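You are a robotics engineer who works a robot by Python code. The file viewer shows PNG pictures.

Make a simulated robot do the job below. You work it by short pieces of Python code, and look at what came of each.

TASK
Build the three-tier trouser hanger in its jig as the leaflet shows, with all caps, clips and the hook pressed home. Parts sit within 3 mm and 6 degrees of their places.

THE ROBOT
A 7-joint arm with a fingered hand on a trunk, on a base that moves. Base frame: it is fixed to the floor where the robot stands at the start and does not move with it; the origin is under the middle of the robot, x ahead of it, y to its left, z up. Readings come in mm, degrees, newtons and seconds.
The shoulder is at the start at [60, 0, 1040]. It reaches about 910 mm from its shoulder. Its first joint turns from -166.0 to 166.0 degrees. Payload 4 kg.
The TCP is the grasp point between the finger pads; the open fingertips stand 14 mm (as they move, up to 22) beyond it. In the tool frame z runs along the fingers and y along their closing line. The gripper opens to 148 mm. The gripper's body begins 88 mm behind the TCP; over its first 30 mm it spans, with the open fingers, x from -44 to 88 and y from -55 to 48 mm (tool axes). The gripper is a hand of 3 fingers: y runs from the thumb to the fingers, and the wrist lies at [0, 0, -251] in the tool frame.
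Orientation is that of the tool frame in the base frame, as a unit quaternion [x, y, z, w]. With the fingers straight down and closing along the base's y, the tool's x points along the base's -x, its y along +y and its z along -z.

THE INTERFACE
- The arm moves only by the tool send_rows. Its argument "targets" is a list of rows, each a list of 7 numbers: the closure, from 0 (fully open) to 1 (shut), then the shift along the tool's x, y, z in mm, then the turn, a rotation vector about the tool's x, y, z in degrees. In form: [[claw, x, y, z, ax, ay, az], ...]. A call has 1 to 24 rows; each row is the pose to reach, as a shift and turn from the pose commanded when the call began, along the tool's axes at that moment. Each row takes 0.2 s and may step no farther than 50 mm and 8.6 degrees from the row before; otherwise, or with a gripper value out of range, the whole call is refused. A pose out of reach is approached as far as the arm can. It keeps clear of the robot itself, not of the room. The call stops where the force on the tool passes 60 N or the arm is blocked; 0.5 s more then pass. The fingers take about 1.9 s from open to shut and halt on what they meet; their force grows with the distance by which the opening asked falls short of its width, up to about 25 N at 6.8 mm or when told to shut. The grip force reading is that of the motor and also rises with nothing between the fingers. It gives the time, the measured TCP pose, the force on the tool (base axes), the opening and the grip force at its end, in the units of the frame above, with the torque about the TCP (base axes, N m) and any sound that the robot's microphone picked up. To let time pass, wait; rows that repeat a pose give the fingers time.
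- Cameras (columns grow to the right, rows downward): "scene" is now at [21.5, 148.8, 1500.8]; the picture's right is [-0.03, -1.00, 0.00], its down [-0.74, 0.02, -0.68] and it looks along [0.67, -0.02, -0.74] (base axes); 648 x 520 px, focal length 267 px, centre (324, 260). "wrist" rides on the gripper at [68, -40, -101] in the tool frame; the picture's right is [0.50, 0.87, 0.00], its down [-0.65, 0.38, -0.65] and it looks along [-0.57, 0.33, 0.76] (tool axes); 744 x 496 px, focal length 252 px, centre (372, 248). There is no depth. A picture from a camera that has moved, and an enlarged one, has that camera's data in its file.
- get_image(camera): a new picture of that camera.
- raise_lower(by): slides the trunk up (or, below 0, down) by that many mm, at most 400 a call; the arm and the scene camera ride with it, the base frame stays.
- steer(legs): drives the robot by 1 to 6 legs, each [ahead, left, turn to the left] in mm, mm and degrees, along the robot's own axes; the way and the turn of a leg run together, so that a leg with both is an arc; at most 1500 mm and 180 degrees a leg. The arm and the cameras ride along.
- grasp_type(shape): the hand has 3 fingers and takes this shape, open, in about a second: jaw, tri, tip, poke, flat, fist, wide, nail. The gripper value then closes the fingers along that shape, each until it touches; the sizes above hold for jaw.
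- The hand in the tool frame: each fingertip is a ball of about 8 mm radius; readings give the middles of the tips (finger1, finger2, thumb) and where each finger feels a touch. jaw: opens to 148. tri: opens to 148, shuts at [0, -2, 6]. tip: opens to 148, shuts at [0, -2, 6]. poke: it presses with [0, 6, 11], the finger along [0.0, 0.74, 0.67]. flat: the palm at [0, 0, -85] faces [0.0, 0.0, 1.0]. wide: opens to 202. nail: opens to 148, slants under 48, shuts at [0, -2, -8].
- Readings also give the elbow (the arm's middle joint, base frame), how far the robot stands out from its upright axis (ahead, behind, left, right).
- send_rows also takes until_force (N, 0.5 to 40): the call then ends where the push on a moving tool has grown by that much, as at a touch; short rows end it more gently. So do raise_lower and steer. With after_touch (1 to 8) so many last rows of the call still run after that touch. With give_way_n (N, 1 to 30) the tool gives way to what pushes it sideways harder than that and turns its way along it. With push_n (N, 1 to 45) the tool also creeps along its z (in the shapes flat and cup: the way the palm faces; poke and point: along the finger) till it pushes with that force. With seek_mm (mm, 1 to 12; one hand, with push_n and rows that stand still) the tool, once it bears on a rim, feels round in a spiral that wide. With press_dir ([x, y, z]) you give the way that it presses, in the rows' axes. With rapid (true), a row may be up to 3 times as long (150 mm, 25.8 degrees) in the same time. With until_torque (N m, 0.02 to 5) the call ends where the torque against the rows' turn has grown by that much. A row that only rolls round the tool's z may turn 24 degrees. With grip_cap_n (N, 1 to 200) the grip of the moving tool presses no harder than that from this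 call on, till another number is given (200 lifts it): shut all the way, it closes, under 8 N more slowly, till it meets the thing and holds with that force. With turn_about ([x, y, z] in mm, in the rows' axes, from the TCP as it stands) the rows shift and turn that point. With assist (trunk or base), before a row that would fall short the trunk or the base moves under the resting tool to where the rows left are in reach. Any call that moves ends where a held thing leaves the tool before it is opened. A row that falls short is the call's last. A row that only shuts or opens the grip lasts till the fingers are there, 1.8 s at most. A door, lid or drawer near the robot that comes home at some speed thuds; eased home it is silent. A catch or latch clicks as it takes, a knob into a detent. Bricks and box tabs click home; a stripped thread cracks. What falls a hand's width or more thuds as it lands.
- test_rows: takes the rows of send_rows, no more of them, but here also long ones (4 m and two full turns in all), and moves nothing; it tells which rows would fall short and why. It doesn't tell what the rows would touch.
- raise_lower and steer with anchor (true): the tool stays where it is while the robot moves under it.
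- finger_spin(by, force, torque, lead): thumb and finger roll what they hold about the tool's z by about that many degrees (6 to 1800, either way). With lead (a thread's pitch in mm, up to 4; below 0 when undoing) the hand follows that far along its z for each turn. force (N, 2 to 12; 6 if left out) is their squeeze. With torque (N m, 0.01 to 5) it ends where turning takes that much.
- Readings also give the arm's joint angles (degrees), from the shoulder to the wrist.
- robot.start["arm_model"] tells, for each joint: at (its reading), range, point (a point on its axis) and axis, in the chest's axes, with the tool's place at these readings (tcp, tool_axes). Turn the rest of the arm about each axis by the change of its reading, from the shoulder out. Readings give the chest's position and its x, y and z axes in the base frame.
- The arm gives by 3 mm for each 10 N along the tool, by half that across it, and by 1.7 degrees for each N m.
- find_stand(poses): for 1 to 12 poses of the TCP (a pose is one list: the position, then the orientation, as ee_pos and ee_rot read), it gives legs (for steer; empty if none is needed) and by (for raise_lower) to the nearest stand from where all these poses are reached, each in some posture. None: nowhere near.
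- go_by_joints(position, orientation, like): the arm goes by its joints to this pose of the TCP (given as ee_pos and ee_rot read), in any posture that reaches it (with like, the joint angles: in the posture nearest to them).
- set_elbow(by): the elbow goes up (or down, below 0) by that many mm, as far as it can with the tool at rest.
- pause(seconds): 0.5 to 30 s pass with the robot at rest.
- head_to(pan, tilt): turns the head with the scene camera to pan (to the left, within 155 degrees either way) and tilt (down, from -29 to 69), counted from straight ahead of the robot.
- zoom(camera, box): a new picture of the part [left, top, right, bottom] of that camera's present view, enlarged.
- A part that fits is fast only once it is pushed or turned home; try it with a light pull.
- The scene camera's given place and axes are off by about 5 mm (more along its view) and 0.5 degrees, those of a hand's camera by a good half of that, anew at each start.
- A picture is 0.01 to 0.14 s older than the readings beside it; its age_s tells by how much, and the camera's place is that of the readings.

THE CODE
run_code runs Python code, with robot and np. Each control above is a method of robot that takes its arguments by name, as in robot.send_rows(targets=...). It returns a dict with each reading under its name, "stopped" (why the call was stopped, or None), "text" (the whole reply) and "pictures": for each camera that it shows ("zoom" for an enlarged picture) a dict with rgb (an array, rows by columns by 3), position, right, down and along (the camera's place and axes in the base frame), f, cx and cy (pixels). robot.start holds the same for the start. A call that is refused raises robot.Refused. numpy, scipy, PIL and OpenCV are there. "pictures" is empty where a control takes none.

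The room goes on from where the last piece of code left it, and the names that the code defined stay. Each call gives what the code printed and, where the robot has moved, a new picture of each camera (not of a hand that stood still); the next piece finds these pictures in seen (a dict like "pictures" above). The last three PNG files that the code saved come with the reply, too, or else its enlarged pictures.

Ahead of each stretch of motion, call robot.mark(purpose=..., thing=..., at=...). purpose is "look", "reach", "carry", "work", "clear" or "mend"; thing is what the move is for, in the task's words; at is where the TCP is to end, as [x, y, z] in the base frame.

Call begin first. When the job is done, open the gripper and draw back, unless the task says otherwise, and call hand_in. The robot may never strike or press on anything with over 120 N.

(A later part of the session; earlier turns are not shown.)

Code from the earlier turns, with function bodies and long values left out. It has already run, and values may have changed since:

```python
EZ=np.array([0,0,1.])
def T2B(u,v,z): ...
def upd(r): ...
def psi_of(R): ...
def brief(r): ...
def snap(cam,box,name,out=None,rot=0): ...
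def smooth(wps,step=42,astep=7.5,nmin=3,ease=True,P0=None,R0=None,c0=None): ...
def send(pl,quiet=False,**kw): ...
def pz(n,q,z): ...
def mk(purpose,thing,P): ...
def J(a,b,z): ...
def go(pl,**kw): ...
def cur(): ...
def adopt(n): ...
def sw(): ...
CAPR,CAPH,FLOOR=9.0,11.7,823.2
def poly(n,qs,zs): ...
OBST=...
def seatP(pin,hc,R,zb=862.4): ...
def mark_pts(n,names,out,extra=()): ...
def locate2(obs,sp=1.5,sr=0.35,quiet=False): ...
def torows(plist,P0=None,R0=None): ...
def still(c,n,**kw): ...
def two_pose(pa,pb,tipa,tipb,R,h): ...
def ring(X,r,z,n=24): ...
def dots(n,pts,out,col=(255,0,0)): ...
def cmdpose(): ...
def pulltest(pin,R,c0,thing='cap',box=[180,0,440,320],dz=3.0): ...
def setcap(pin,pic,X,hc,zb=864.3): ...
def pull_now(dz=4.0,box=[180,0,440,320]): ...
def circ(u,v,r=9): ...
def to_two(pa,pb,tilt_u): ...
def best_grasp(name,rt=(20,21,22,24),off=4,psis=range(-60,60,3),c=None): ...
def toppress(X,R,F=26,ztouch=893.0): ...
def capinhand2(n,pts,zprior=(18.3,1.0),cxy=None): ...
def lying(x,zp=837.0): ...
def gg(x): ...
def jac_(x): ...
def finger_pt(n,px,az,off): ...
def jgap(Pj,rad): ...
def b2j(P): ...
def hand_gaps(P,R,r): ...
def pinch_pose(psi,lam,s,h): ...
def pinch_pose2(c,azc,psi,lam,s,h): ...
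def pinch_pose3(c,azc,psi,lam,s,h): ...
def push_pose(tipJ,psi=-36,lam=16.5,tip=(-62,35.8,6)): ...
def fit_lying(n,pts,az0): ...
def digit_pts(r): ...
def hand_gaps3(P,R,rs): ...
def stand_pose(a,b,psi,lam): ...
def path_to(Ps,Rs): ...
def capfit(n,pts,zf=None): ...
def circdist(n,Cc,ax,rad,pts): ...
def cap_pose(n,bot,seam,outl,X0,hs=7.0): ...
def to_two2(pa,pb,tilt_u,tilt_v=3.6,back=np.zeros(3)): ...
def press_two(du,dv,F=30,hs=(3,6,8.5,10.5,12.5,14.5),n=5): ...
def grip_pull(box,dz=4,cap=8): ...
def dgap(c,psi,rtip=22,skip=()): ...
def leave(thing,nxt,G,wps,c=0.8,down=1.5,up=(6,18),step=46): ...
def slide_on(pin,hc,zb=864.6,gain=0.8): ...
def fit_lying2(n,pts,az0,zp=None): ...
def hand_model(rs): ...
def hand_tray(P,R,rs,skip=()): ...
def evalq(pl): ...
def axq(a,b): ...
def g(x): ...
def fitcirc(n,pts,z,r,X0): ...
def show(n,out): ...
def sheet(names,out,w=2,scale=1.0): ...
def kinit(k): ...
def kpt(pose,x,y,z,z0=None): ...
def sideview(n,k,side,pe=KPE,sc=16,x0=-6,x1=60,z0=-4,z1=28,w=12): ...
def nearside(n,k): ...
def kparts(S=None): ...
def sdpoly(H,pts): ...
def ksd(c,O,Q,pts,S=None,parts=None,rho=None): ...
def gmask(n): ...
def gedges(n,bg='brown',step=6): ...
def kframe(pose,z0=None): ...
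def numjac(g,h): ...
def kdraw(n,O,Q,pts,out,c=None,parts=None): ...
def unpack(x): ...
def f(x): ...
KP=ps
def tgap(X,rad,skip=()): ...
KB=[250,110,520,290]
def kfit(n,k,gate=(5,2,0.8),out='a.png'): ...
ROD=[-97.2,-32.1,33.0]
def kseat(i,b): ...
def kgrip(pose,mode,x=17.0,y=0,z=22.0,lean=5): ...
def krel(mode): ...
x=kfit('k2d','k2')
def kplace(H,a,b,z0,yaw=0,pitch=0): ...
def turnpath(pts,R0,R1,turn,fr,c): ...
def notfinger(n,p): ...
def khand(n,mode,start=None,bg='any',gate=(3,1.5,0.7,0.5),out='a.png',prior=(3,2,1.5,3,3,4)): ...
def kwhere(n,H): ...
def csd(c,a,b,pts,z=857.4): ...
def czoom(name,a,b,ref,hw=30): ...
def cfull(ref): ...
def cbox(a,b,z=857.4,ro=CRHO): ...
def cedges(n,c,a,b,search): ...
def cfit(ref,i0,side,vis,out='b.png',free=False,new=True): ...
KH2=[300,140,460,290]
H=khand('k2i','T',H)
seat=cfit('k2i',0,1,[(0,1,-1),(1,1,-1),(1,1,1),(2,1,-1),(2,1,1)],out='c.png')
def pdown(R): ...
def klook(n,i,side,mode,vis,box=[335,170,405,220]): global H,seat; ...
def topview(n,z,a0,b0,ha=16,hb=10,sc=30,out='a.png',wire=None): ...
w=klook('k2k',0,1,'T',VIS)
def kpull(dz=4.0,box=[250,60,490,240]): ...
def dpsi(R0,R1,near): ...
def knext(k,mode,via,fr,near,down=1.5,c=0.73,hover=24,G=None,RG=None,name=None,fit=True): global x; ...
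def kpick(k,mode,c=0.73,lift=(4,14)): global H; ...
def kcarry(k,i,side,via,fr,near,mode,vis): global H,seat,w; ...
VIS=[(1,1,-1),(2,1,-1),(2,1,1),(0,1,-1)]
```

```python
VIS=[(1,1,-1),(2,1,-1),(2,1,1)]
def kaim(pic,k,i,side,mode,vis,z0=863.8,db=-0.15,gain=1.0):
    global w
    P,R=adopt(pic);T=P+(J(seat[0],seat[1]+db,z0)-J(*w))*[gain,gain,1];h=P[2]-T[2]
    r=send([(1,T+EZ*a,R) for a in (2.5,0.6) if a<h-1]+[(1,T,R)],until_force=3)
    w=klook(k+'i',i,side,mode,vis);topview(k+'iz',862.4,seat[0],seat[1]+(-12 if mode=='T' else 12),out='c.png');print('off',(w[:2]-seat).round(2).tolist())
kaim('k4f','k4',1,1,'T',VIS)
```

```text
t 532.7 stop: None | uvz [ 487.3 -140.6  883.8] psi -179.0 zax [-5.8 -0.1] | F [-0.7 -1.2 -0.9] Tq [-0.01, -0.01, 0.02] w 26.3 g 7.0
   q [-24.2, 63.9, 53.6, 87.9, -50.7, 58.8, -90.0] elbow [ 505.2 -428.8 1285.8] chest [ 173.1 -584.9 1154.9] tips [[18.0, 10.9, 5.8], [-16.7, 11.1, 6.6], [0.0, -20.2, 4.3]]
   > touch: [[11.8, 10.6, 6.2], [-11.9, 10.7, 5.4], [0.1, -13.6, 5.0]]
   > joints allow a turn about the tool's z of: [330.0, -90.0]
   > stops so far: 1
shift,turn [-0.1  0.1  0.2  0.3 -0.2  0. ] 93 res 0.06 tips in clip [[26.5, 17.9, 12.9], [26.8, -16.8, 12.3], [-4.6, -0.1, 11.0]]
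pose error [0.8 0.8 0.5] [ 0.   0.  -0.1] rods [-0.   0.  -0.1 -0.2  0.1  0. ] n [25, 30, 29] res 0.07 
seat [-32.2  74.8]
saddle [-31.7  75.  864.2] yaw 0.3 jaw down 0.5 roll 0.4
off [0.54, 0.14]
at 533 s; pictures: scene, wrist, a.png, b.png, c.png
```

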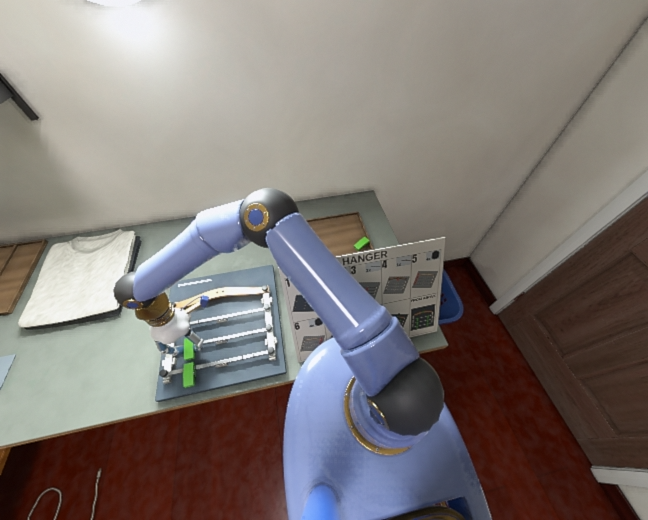

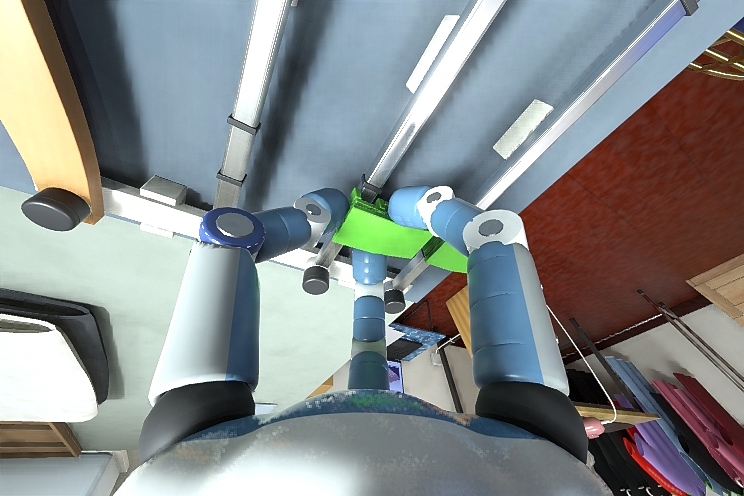

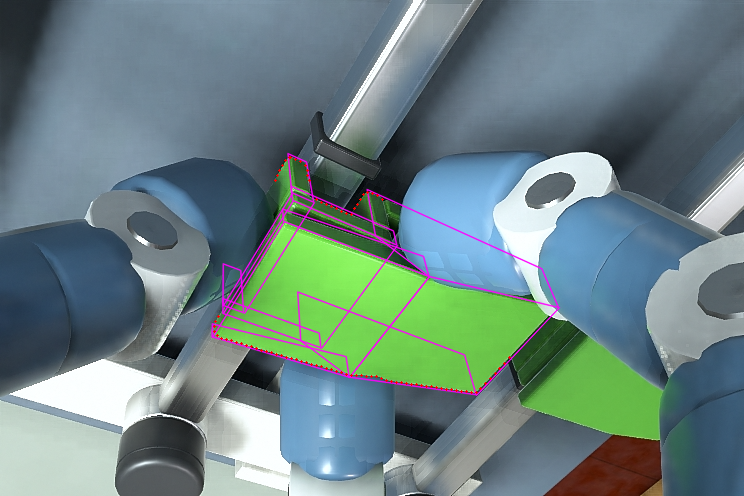

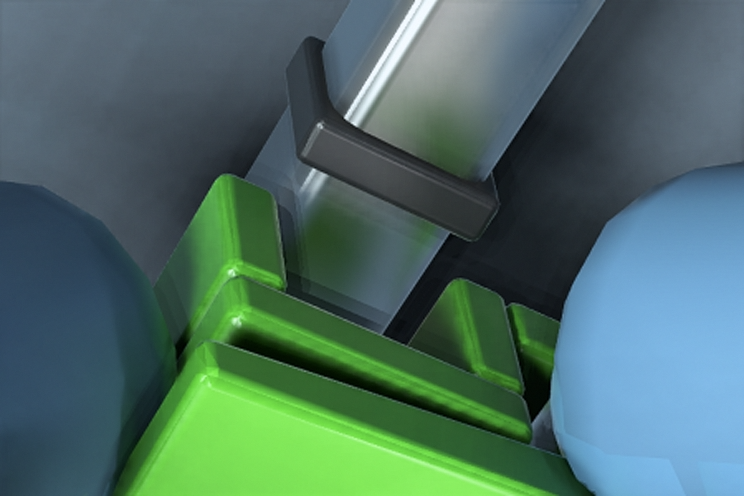

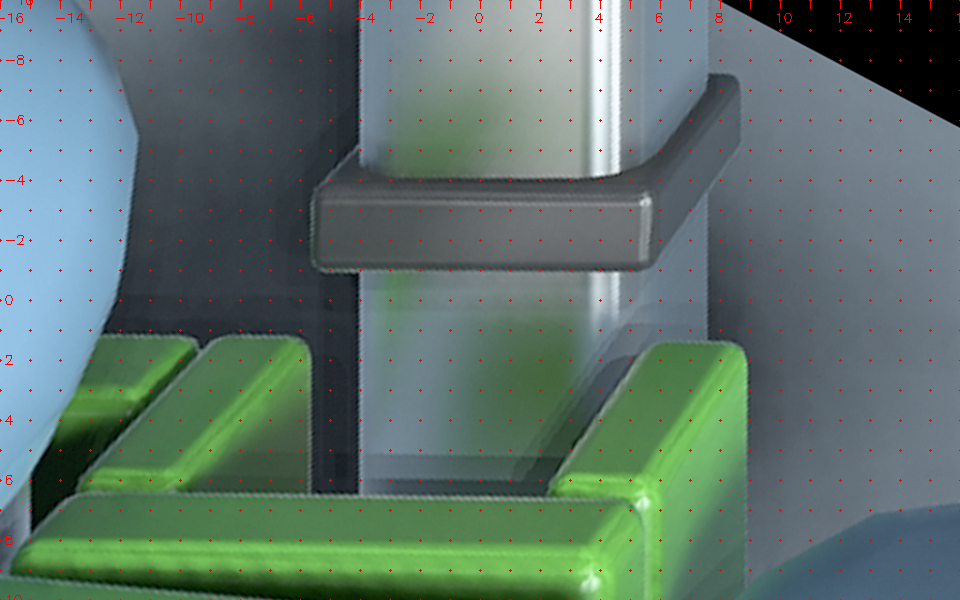

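```python
def kslide(pic,k,i,side,mode,vis,db=-0.15,gain=0.9,extra=(0,0)):
    global w
    P,R=adopt(pic);T=P+(J(seat[0]+extra[0],seat[1]+db+extra[1],w[2])-J(*w))*[gain,gain,0]
    zs=[z for z in (862.8,861.5,860,857.5,855,853,851.5,850) if z<w[2]-0.3]
    r=send([(1,T+EZ*(z-w[2]),R) for z in zs],until_force=4)
    w=klook(k+'j',i,side,mode,vis);print('off',(w[:2]-seat).round(2).tolist());return r
r=kslide('k4i','k4',1,1,'T',VIS)
```

```text
t 534.8 stop: stopped in row 8: the force on the tool changed by as much as was asked; the commanded pose now lies on the row's line, as far along as the tool got | uvz [ 485.2 -142.1  873.9] psi -179.0 zax [-5.8 -0.1] | F [-0.2  0.2  0.4] Tq [0.0, 0.0, 0.02] w 25.1 g 7.4
   q [-24.6, 64.8, 52.8, 87.9, -51.3, 57.8, -89.7] elbow [ 506.6 -427.7 1278.1] chest [ 173.1 -585.  1154.9] tips [[17.7, 11.2, 6.5], [-17.5, 9.7, 6.1], [-0.2, -20.3, 6.1]]
   > touch: [[11.9, 11.7, 5.8], [-12.2, 10.0, 5.6], [-0.3, -14.1, 5.9]]
   > joints allow a turn about the tool's z of: [330.0, -90.0]
   > heard: snap
   > stops so far: 1
   > stopped in row 8: the force on the tool changed by as much as was asked; the commanded pose now lies on the row's line, as far along as the tool got
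shift,turn [-0.  -0.1 -0.2 -0.2 -0.8 -0.2] 98 res 0.04 tips in clip [[26.8, 17.7, 12.4], [25.5, -17.5, 12.6], [-4.4, -0.3, 9.6]]
pose error [1.6 1.2 0.1] [ 0.  0. -0.] rods [ 0.   0.  -0.2 -0.1  0.1 -0.1] n [17, 30, 27] res 0.06 
seat [-32.3  74.9]
saddle [-32.2  74.7 853.5] yaw -0.0 jaw down -0.2 roll 0.2
off [0.05, -0.23]
at 535 s; pictures: scene, wrist, a.png, c.png, b.png
```

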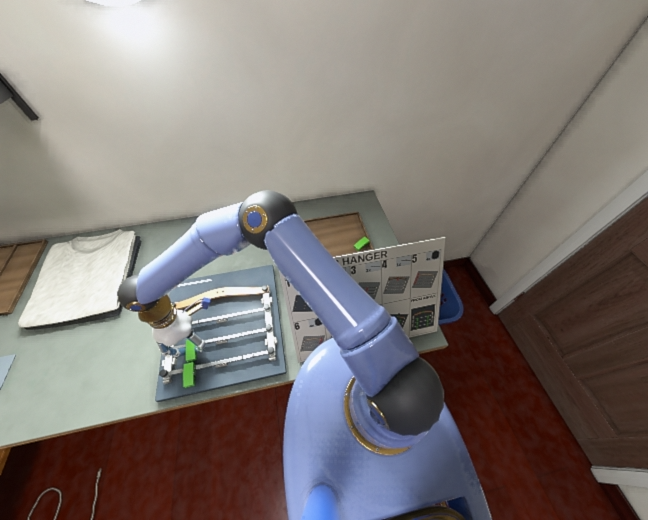

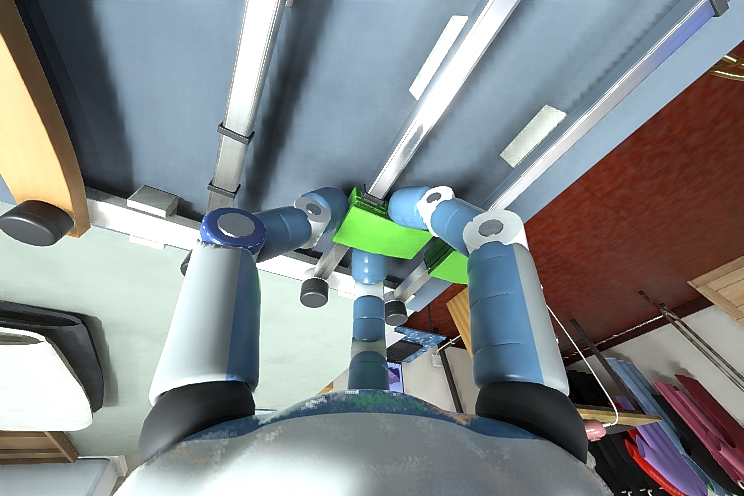

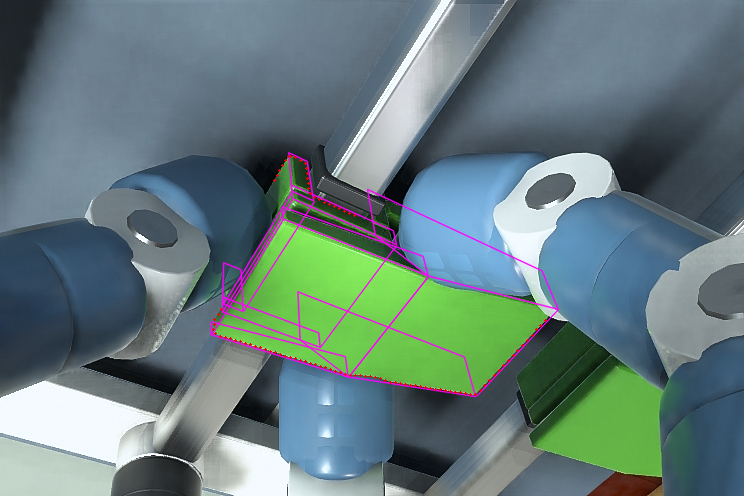

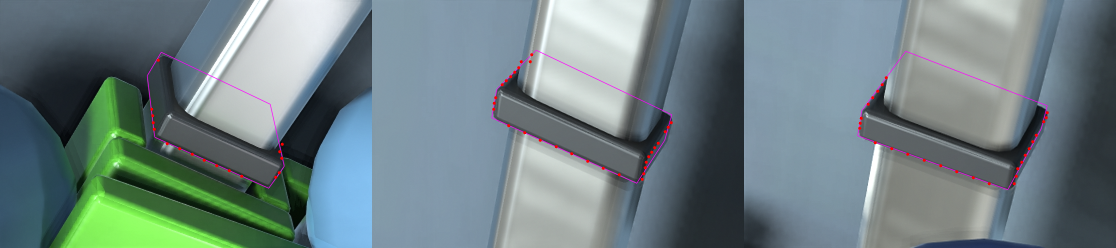

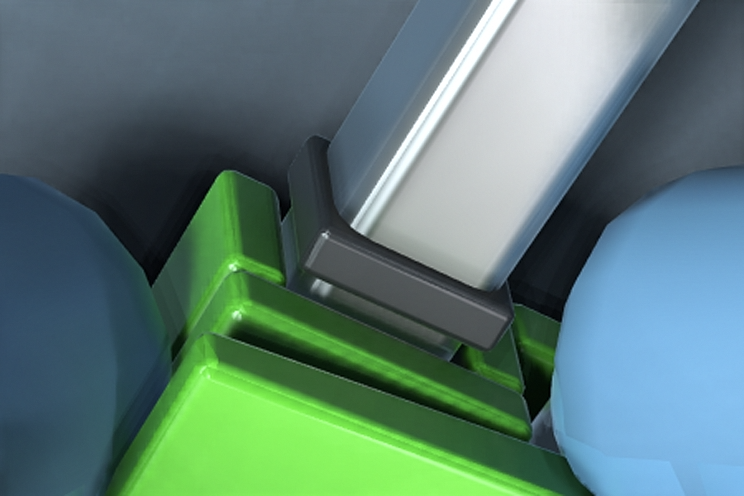

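```python
def kpress(dz=4.0):
    P,R=cur();mk('work','clip',P-EZ*1)
    r=still(1,3,grip_cap_n=13,push_n=9,press_dir=pdown(R))
    return kpull(dz)
r=kpress(4.5)
snap('wrist',[335,170,405,220],'k4m','b.png')
x5=kfit('k5_v5','k5',out='c.png')
print([pz('k5_v5',q,831.5) for q in [(0,135),(100,65),(185,0)]],[pz('k5_v5',q,FLOOR) for q in [(60,150),(150,75)]])
```

```text
t 535.6 stop: None | uvz [ 486.4 -141.2  871.9] psi -179.2 zax [-5.8 -0.1] | F [ 0.3 -0.3  8. ] Tq [-0.03, 0.01, -0.01] w 26.0 g 12.7
   q [-24.7, 65.0, 52.6, 87.7, -51.4, 57.6, -89.7] elbow [ 504.1 -425.  1279.8] chest [ 172.8 -585.5 1155.1] tips [[16.9, 9.4, 5.3], [-17.1, 9.5, 5.5], [-0.4, -18.0, 4.5]]
   > mean force: [0.27, -0.52, 4.99]
   > touch: [[12.2, 10.5, 5.1], [-11.9, 10.1, 5.9], [0.1, -12.9, 5.2]]
   > joints allow a turn about the tool's z of: [330.0, -90.0]
   > stops so far: 1
t 536.7 stop: None | uvz [ 487.4 -141.9  875.7] psi -179.1 zax [-5.9 -0.4] | F [ 0.3 -0.6 -2.2] Tq [-0.01, -0.01, 0.01] w 25.4 g 12.8
   q [-24.6, 64.6, 52.8, 87.9, -51.1, 57.9, -89.8] elbow [ 504.3 -428.7 1280.5] chest [ 173.3 -584.9 1154.9] tips [[16.9, 9.4, 5.3], [-17.1, 9.5, 5.5], [-0.4, -18.0, 4.5]]
   > touch: [[11.8, 10.1, 6.0], [-11.2, 10.1, 4.7], [0.0, -13.9, 4.8]]
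   > joints allow a turn about the tool's z of: [330.0, -90.0]
   > stops so far: 1
k5 was [ 773.3 -732.2  118.3] now [ 772.8 -732.   118.3] 138 res 0.09697917921586385
[array([ 789. , -743.8,  831.5]), array([ 776.6, -741.8,  831.5]), array([ 766.5, -740.6,  831.5])] [array([ 784.6, -738.3,  823.2]), array([ 772.2, -737.3,  823.2])]
at 537 s; pictures: scene, wrist, a.png, b.png, c.png
```

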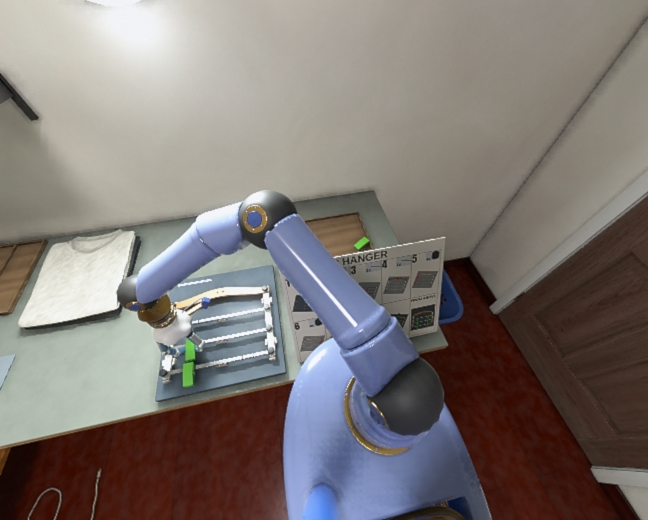

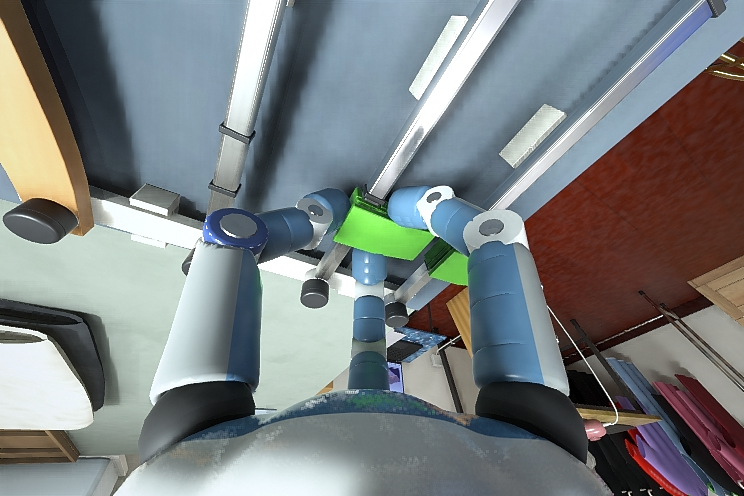

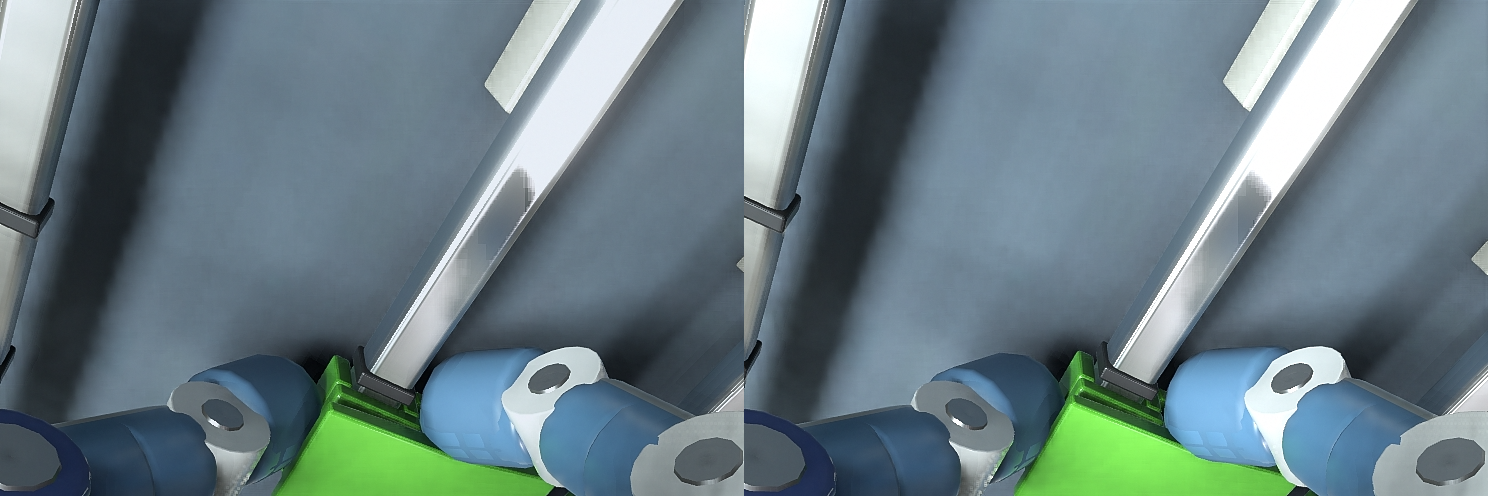

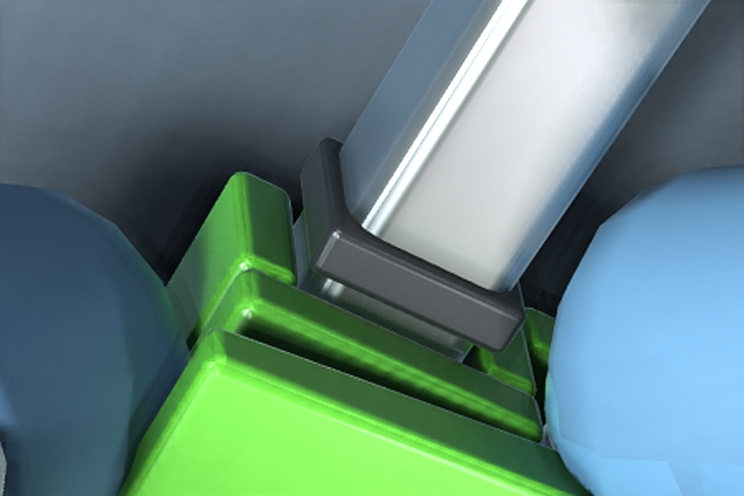

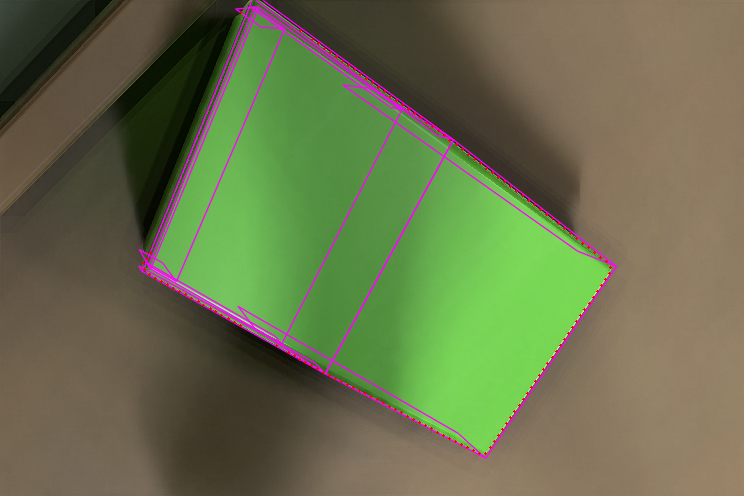

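```python
KP['k5']=x5
G,RG=kgrip(KP['k5'],'T',x=17.5,z=29.3)
r=knext('k5','T',[T2B(535,-195,914),T2B(675,-380,915),T2B(752,-640,893)],[0.1,0.5,0.92],-62,down=2.2,hover=17,G=G,RG=RG)
```

```text
rows 20 leaf gaps [119.  74.  91.  98. 105.] end swivel -38 end q [  40.   65.   42.   76.  -41.   58. -110.] margins [124.  53.  92.  52. 113.  55.  62.] OK
rows 17 leaf gaps [120.  74.  91.  98. 105.] end swivel -37 end q [  40.   65.   42.   76.  -41.   58. -110.] margins [124.  53.  92.  52. 115.  55.  62.] OK
t 543.7 stop: None | uvz [ 764.8 -717.2  869.2] psi 118.1 zax [-2.3  4.5] | F [ 0.3 -1.1 -0.3] Tq [0.04, -0.02, -0.01] w 42.1 g 0.0
   q [40.3, 64.7, 42.4, 76.5, -41.1, 58.1, -109.6] elbow [ 491.7 -769.5 1274.7] chest [ 173.1 -585.1 1155.4] tips [[24.1, 14.8, 5.9], [-24.2, 13.8, 5.8], [0.2, -27.6, 5.3]]
   > joints allow a turn about the tool's z of: [340.0, -70.0]
   > stops so far: 1
   swivel -38 leaf gaps [121.  74. 175. 185. 208.]
k5 was [ 772.8 -732.   118.3] now [ 772.5 -732.2  118.1] 56 res 0.03983677216357051
at 544 s; pictures: scene, wrist, a.png
```

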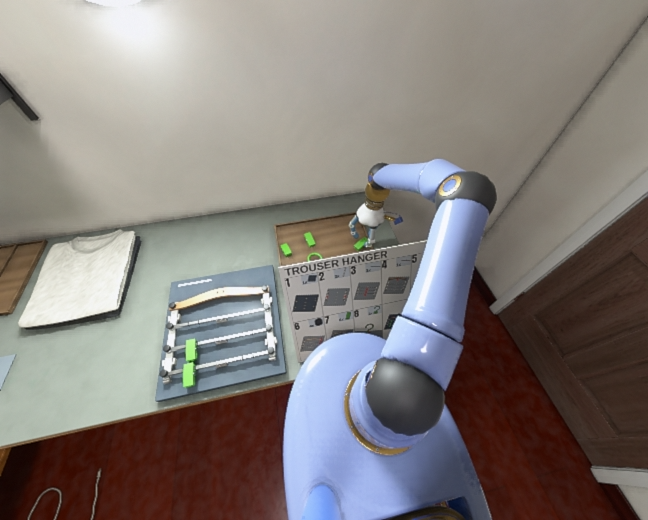

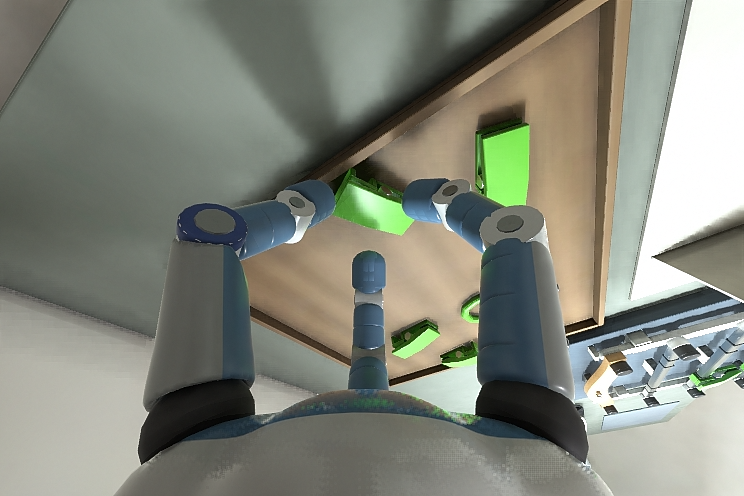

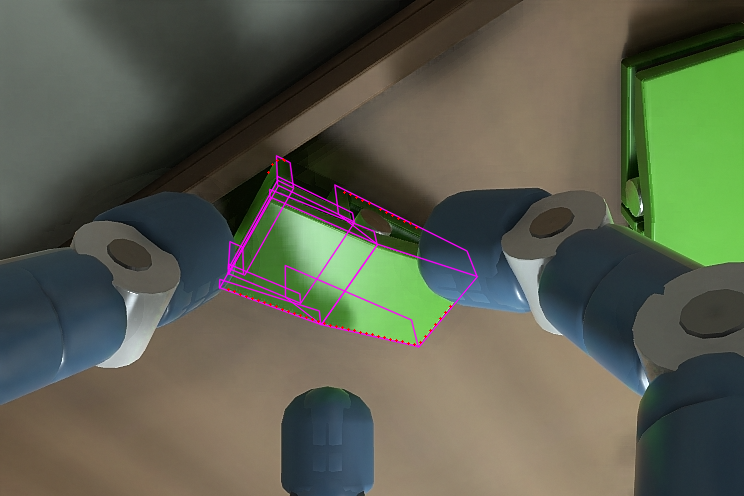

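```python
adopt('k5a');x0_=x.copy()
G,RG=kgrip(x,'T',x=17.5,z=29.6);mk('reach','clip',kgrip(x,'T',x=33.5)[0])
r=send([(0.73,G+EZ*h,RG) for h in (10,4,1,0)],until_force=3,quiet=True)
if r['stopped']: brief(r)
r=send([(0.73,kgrip(x,'T',x=17.5+d,z=z_)[0],RG) for d,z_ in ((3,29.6),(7,29.2),(11.5,28.6),(16,28),(19.5,27.6))],until_force=4)
KP['k5']=x0_+[16*np.cos(np.radians(x0_[2])),16*np.sin(np.radians(x0_[2])),0]
snap('wrist',KB,'k5a');x=kfit('k5a','k5')
```

```text
t 546.3 stop: None | uvz [ 754.8 -698.5  850.3] psi 118.2 zax [-2.1  4.3] | F [-0.6 -0.3  0.3] Tq [0.03, 0.02, 0.02] w 39.6 g 0.0
   q [39.1, 64.6, 41.1, 80.5, -42.0, 54.2, -106.4] elbow [ 491.5 -763.2 1276. ] chest [ 173.2 -585.2 1155.4] tips [[24.1, 14.8, 5.9], [-24.2, 13.8, 5.8], [-0.2, -28.2, 5.5]]
   > joints allow a turn about the tool's z of: [340.0, -80.0]
   > stops so far: 1
k5 was [ 765.  -718.   118.1] now [ 763.3 -717.8  116.8] 64 res 0.04915966955827261
at 546 s; pictures: scene, wrist, a.png
```

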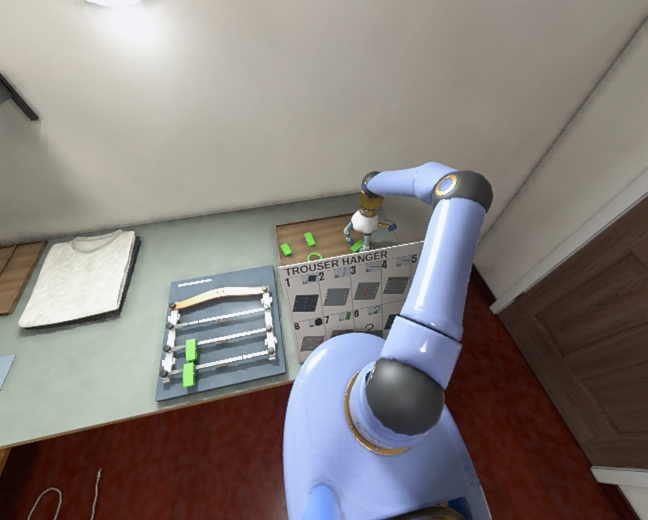

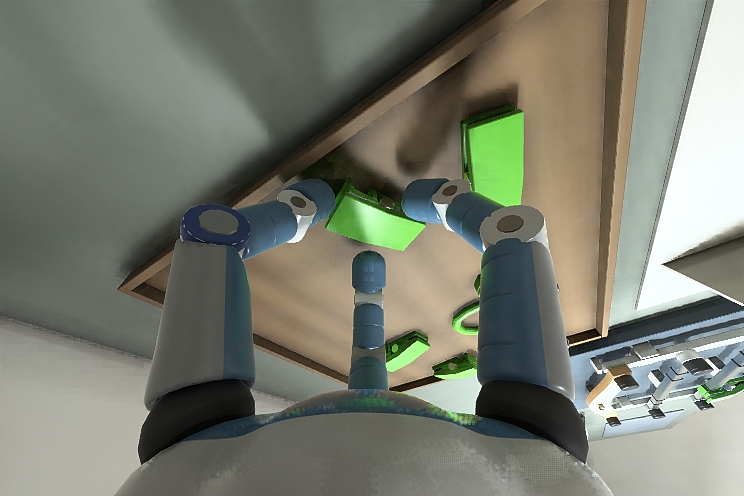

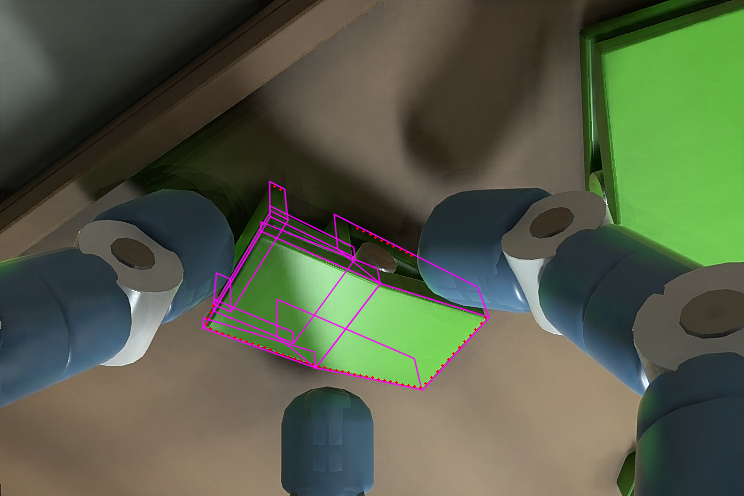

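```python
def kpick(k,mode,c=0.73,hs=(17,10,4.5,1.5,0),slack=1):
    global H
    adopt(k+'a');G,RG=kgrip(x,mode,x=17.5);mk('reach','clip',G)
    P,R=cur();h0=P[2]-G[2]
    r=send([(c,G+EZ*h,RG) for h in hs if h<h0-slack],until_force=3,quiet=True)
    if cur()[0][2]>G[2]+2.5: brief(r);print('stopped high');return False
    r=still(1,2,grip_cap_n=7)
    if r['grasp_force']<4.5: r=upd(robot.pause(seconds=0.6));brief(r)
    snap('wrist',KH2,k+'e');H=khand(k+'e',mode,out='c.png')
    t=[(H[1].T@(np.array(t)+[0,0,2.7]-H[0])) for t in r['fingertips']];side=[a for a in t if abs(a[1])>10]
    return r['grasp_force']>4.5 and len(side)==2 and min(a[0] for a in side)>24.3
ok=kpick('k5','T',hs=(4,1.5,0),slack=0.3)
if ok:
    del OBST['k5']
    VIS=[(2,1,-1)]
    kcarry('k5',2,1,[T2B(752,-650,892),T2B(685,-385,915),T2B(605,-190,914)],[0.08,0.5,0.9],63,'T',VIS)
```

```text
t 548.5 stop: None | uvz [ 756.4 -702.3  845.4] psi 116.7 zax [-2.5  4.6] | F [-0.1  0.8  0.4] Tq [-0.0, -0.02, 0.02] w 25.9 g 7.1
   q [38.9, 65.6, 40.7, 79.0, -41.6, 54.7, -106.0] elbow [ 494.7 -766.7 1266.7] chest [ 173.2 -585.2 1155.4] tips [[17.8, 9.8, 4.4], [-18.0, 9.3, 5.3], [0.7, -17.9, 5.2]]
   > mean force: [0.06, 0.19, 0.05]
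   > touch: [[11.6, 9.9, 5.0], [-11.7, 10.5, 6.1], [0.6, -12.9, 4.3]]
   > joints allow a turn about the tool's z of: [340.0, -80.0]
   > stops so far: 1
shift,turn [ 2.7  0.1  0.5 -0.7  1.5  0.2] 91 res 0.04 tips in clip [[23.9, 17.6, 15.6], [23.4, -18.1, 14.3], [-3.6, 0.7, 11.5]]
at 548 s; pictures: scene, wrist, c.png
```

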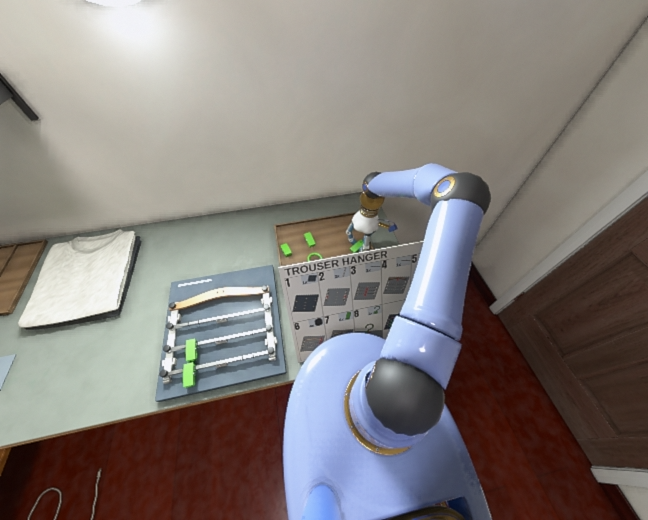

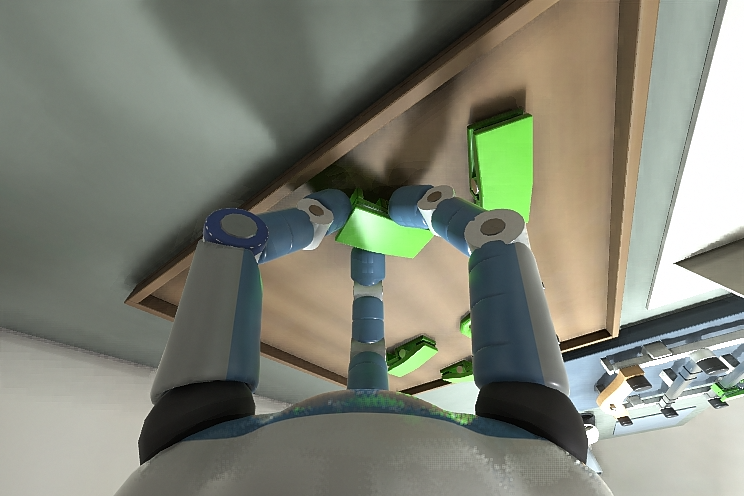

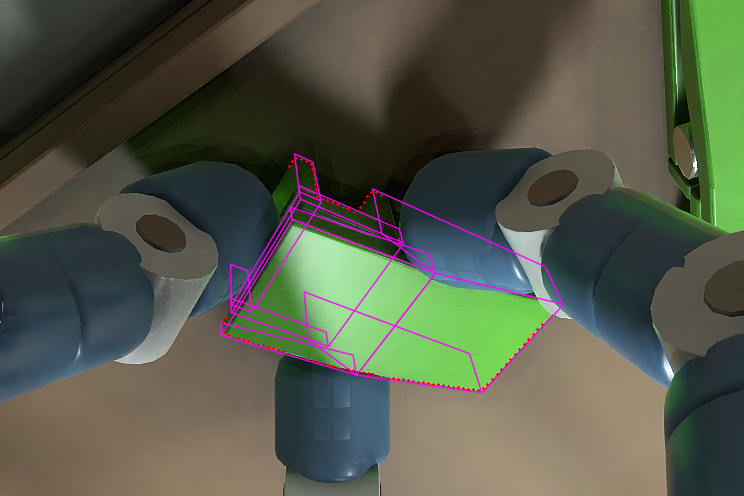

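```python
del OBST['k5']
VIS=[(2,1,-1)]
kcarry('k5',2,1,[T2B(752,-650,892),T2B(685,-385,915),T2B(605,-190,914)],[0.08,0.5,0.9],63,'T',VIS)
```

```text
rows 21 leaf gaps [101.  65. 106. 128. 121.] end swivel -48 end q [ -23.   68.   54.   74.  -48.   67. -101.] margins [125.  50.  93.  55. 116.  47.  66.] OK
t 553.3 stop: None | uvz [ 554.7 -140.6  890.7] psi -179.7 zax [-7.3 -0.6] | F [-0.6 -0.3 -0.1] Tq [0.02, 0.03, 0.03] w 25.9 g 6.6
   q [-23.1, 67.9, 52.8, 74.5, -47.3, 65.8, -101.6] elbow [ 515.6 -429.1 1263.3] chest [ 171.8 -585.1 1156.3] tips [[17.1, 11.2, 5.2], [-18.0, 9.3, 5.3], [0.7, -17.9, 5.2]]
   > touch: [[12.1, 11.1, 5.2], [-12.8, 10.0, 4.8], [-0.3, -12.7, 4.1]]
   > joints allow a turn about the tool's z of: [330.0, -80.0]
   > stops so far: 1
   swivel -48 leaf gaps [103.  89. 229. 201. 216.]
shift,turn [ 0.2 -0.2  0.4  0.6  0.1 -0.5] 89 res 0.06 tips in clip [[25.0, 17.2, 14.4], [23.3, -17.9, 14.1], [-3.8, 0.7, 11.0]]
pose error [ 0.9 -0.1  0.3] [-0. -0.  0.] rods [-0.  -0.   0.  -0.  -0.1  0. ] n [25] res 0.04 
seat [32.9 75. ]
saddle [ 33.8  74.3 871.2] yaw -0.5 jaw down -0.8 roll 0.6
at 553 s; pictures: scene, wrist, a.png, b.png
```

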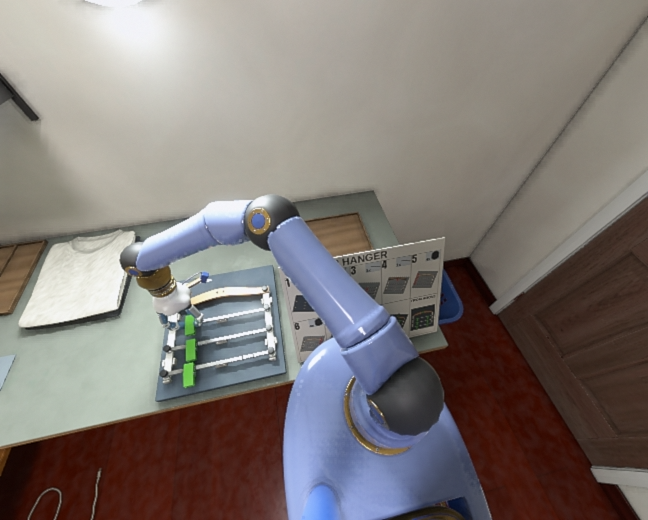

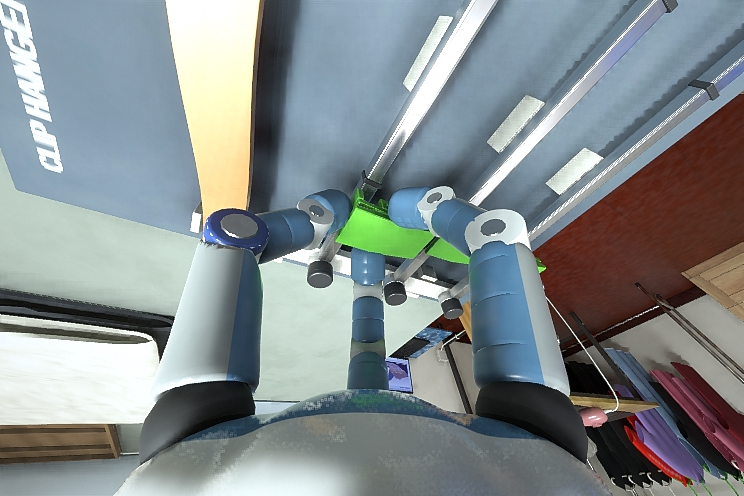

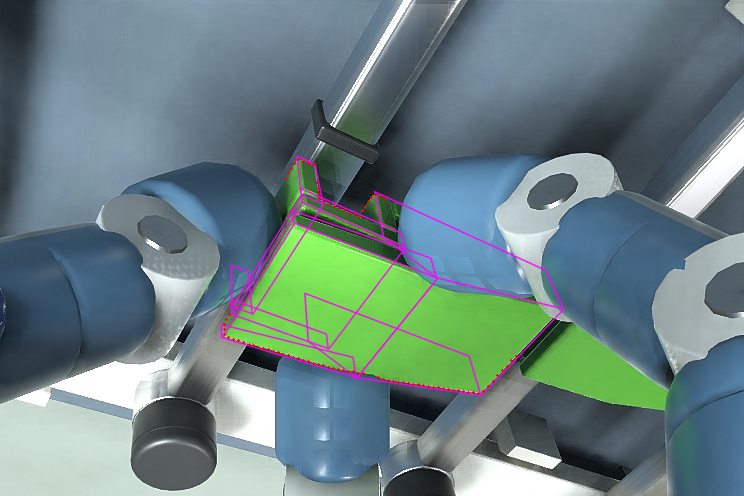

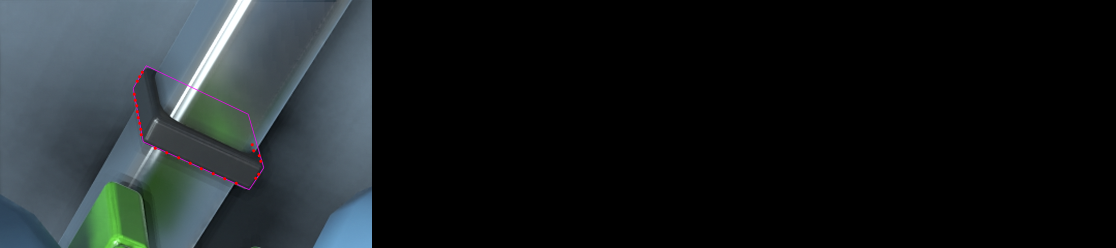

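```python
VIS=[(2,1,-1),(0,-1,-1)]
seat=cfit('k5f',2,1,VIS);print('seat',seat);w=kwhere('k5f',H)
seat=seat+[-0.3,-0.15]
kaim('k5f','k5',2,1,'T',VIS)
```

```text
pose error [ 0.7  0.3 -0.4] [ 0.1 -0.1  0. ] rods [-0.1 -0.1 -0.   0.   0.   0.1] n [25, 25] res 0.04 
seat [33.  75.1]
saddle [ 33.6  74.7 870.5] yaw -0.5 jaw down -0.7 roll 0.5
t 554.2 stop: None | uvz [ 551.  -140.3  885.2] psi -179.9 zax [-7.4 -0.5] | F [0.1 0.7 0.5] Tq [0.0, 0.01, 0.0] w 25.7 g 7.0
   q [-23.4, 68.4, 52.4, 74.4, -47.5, 65.2, -101.4] elbow [ 516.4 -429.4 1258.9] chest [ 171.7 -585.1 1156.3] tips [[17.1, 11.2, 5.2], [-18.0, 9.3, 5.3], [0.7, -17.9, 5.2]]
   > touch: [[11.9, 10.3, 5.3], [-11.7, 10.5, 4.7], [-0.2, -13.2, 4.9]]
   > joints allow a turn about the tool's z of: [330.0, -80.0]
   > stops so far: 1
shift,turn [ 0.  -0.  -0.1  0.1 -0.   0.3] 90 res 0.06 tips in clip [[25.0, 17.3, 14.4], [23.2, -17.9, 14.2], [-3.9, 0.8, 11.1]]
pose error [ 1.7 -0.2 -0.6] [ 0.  -0.1 -0. ] rods [-0.  -0.1 -0.   0.  -0.1  0.2] n [25, 26] res 0.06 
seat [32.9 75.2]
saddle [ 32.4  75.5 864.1] yaw -0.2 jaw down -0.8 roll 0.5
off [-0.55, 0.32]
at 554 s; pictures: scene, wrist, a.png, b.png, c.png
```

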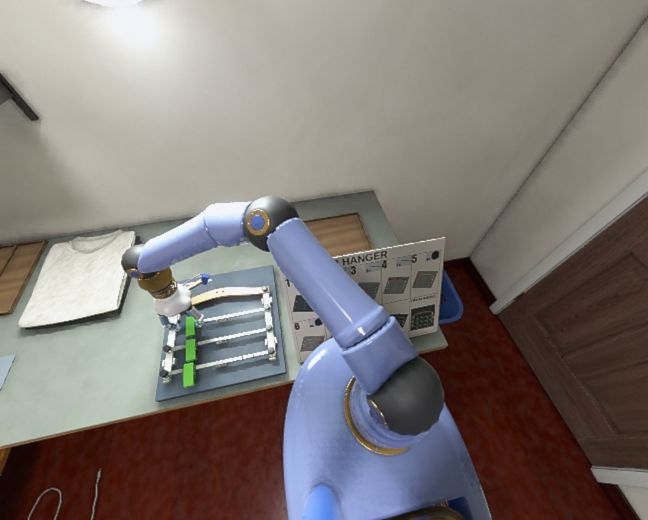

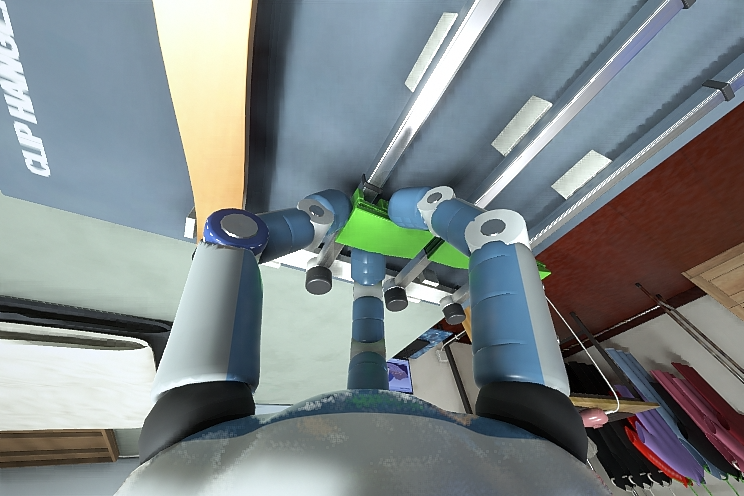

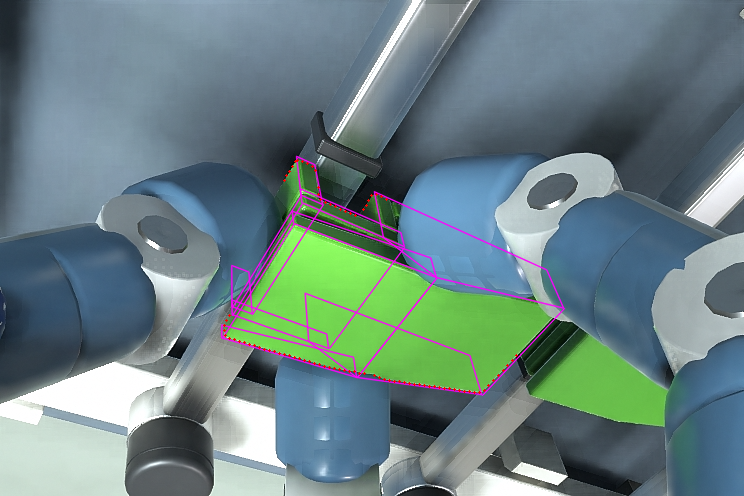

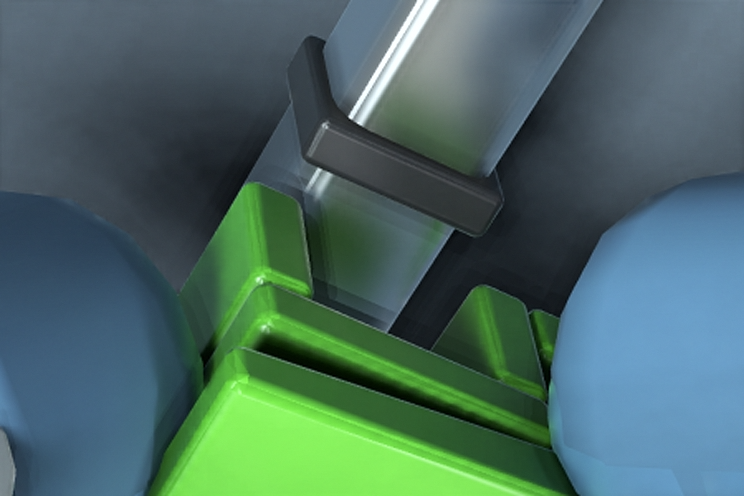

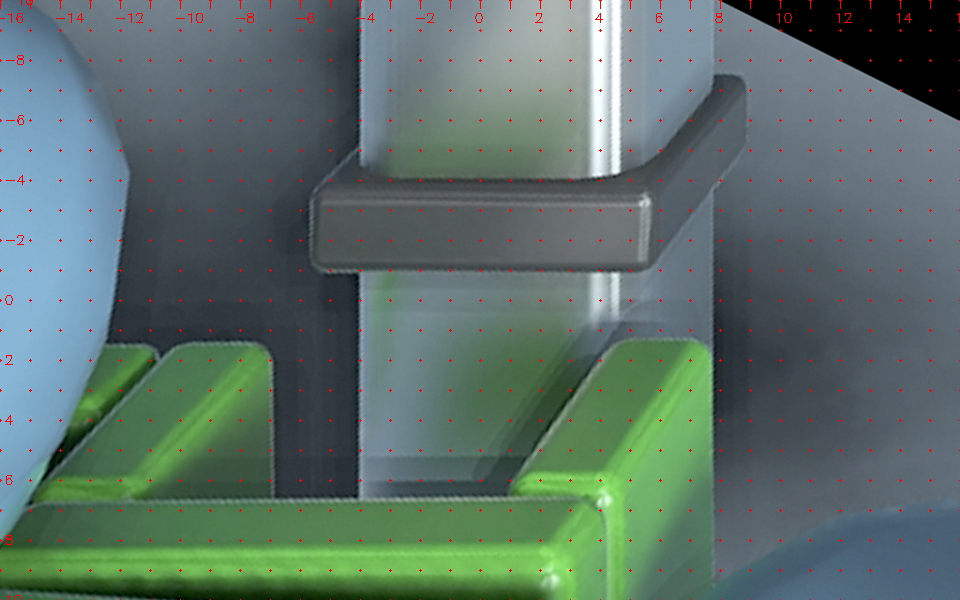

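```python
VIS=[(2,1,-1)]
r=kslide('k5i','k5',2,1,'T',VIS,gain=1.0)
```

```text
t 556.4 stop: stopped in row 8: the force on the tool changed by as much as was asked; the commanded pose now lies on the row's line, as far along as the tool got | uvz [ 554.  -140.6  875. ] psi -179.9 zax [-7.4 -0.5] | F [-0.1  0.9  0.8] Tq [0.0, 0.02, 0.01] w 25.6 g 7.2
   q [-23.1, 69.7, 52.8, 74.2, -48.9, 64.9, -101.1] elbow [ 518.1 -429.7 1250.9] chest [ 171.6 -584.5 1154.8] tips [[18.6, 11.2, 4.8], [-16.8, 10.0, 5.4], [0.7, -17.9, 5.2]]
   > touch: [[11.9, 10.7, 5.6], [-11.8, 10.1, 5.5], [0.1, -11.5, 4.8]]
   > joints allow a turn about the tool's z of: [330.0, -80.0]
   > heard: snap
   > stops so far: 1
   > stopped in row 8: the force on the tool changed by as much as was asked; the commanded pose now lies on the row's line, as far along as the tool got
shift,turn [ 0.5  0.1  0.  -0.5  0.7  0.6] 94 res 0.04 tips in clip [[24.6, 18.6, 15.1], [23.1, -16.8, 14.0], [-4.4, 1.0, 10.8]]
pose error [ 1.2 -0.2  0. ] [ 0. -0.  0.] rods [ 0.  -0.  -0.   0.  -0.1  0. ] n [21] res 0.05 
seat [32.9 75. ]
saddle [ 33.   74.8 853.6] yaw 0.3 jaw down -0.1 roll 0.1
off [0.08, -0.26]
at 556 s; pictures: scene, wrist, a.png, c.png, b.png
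```

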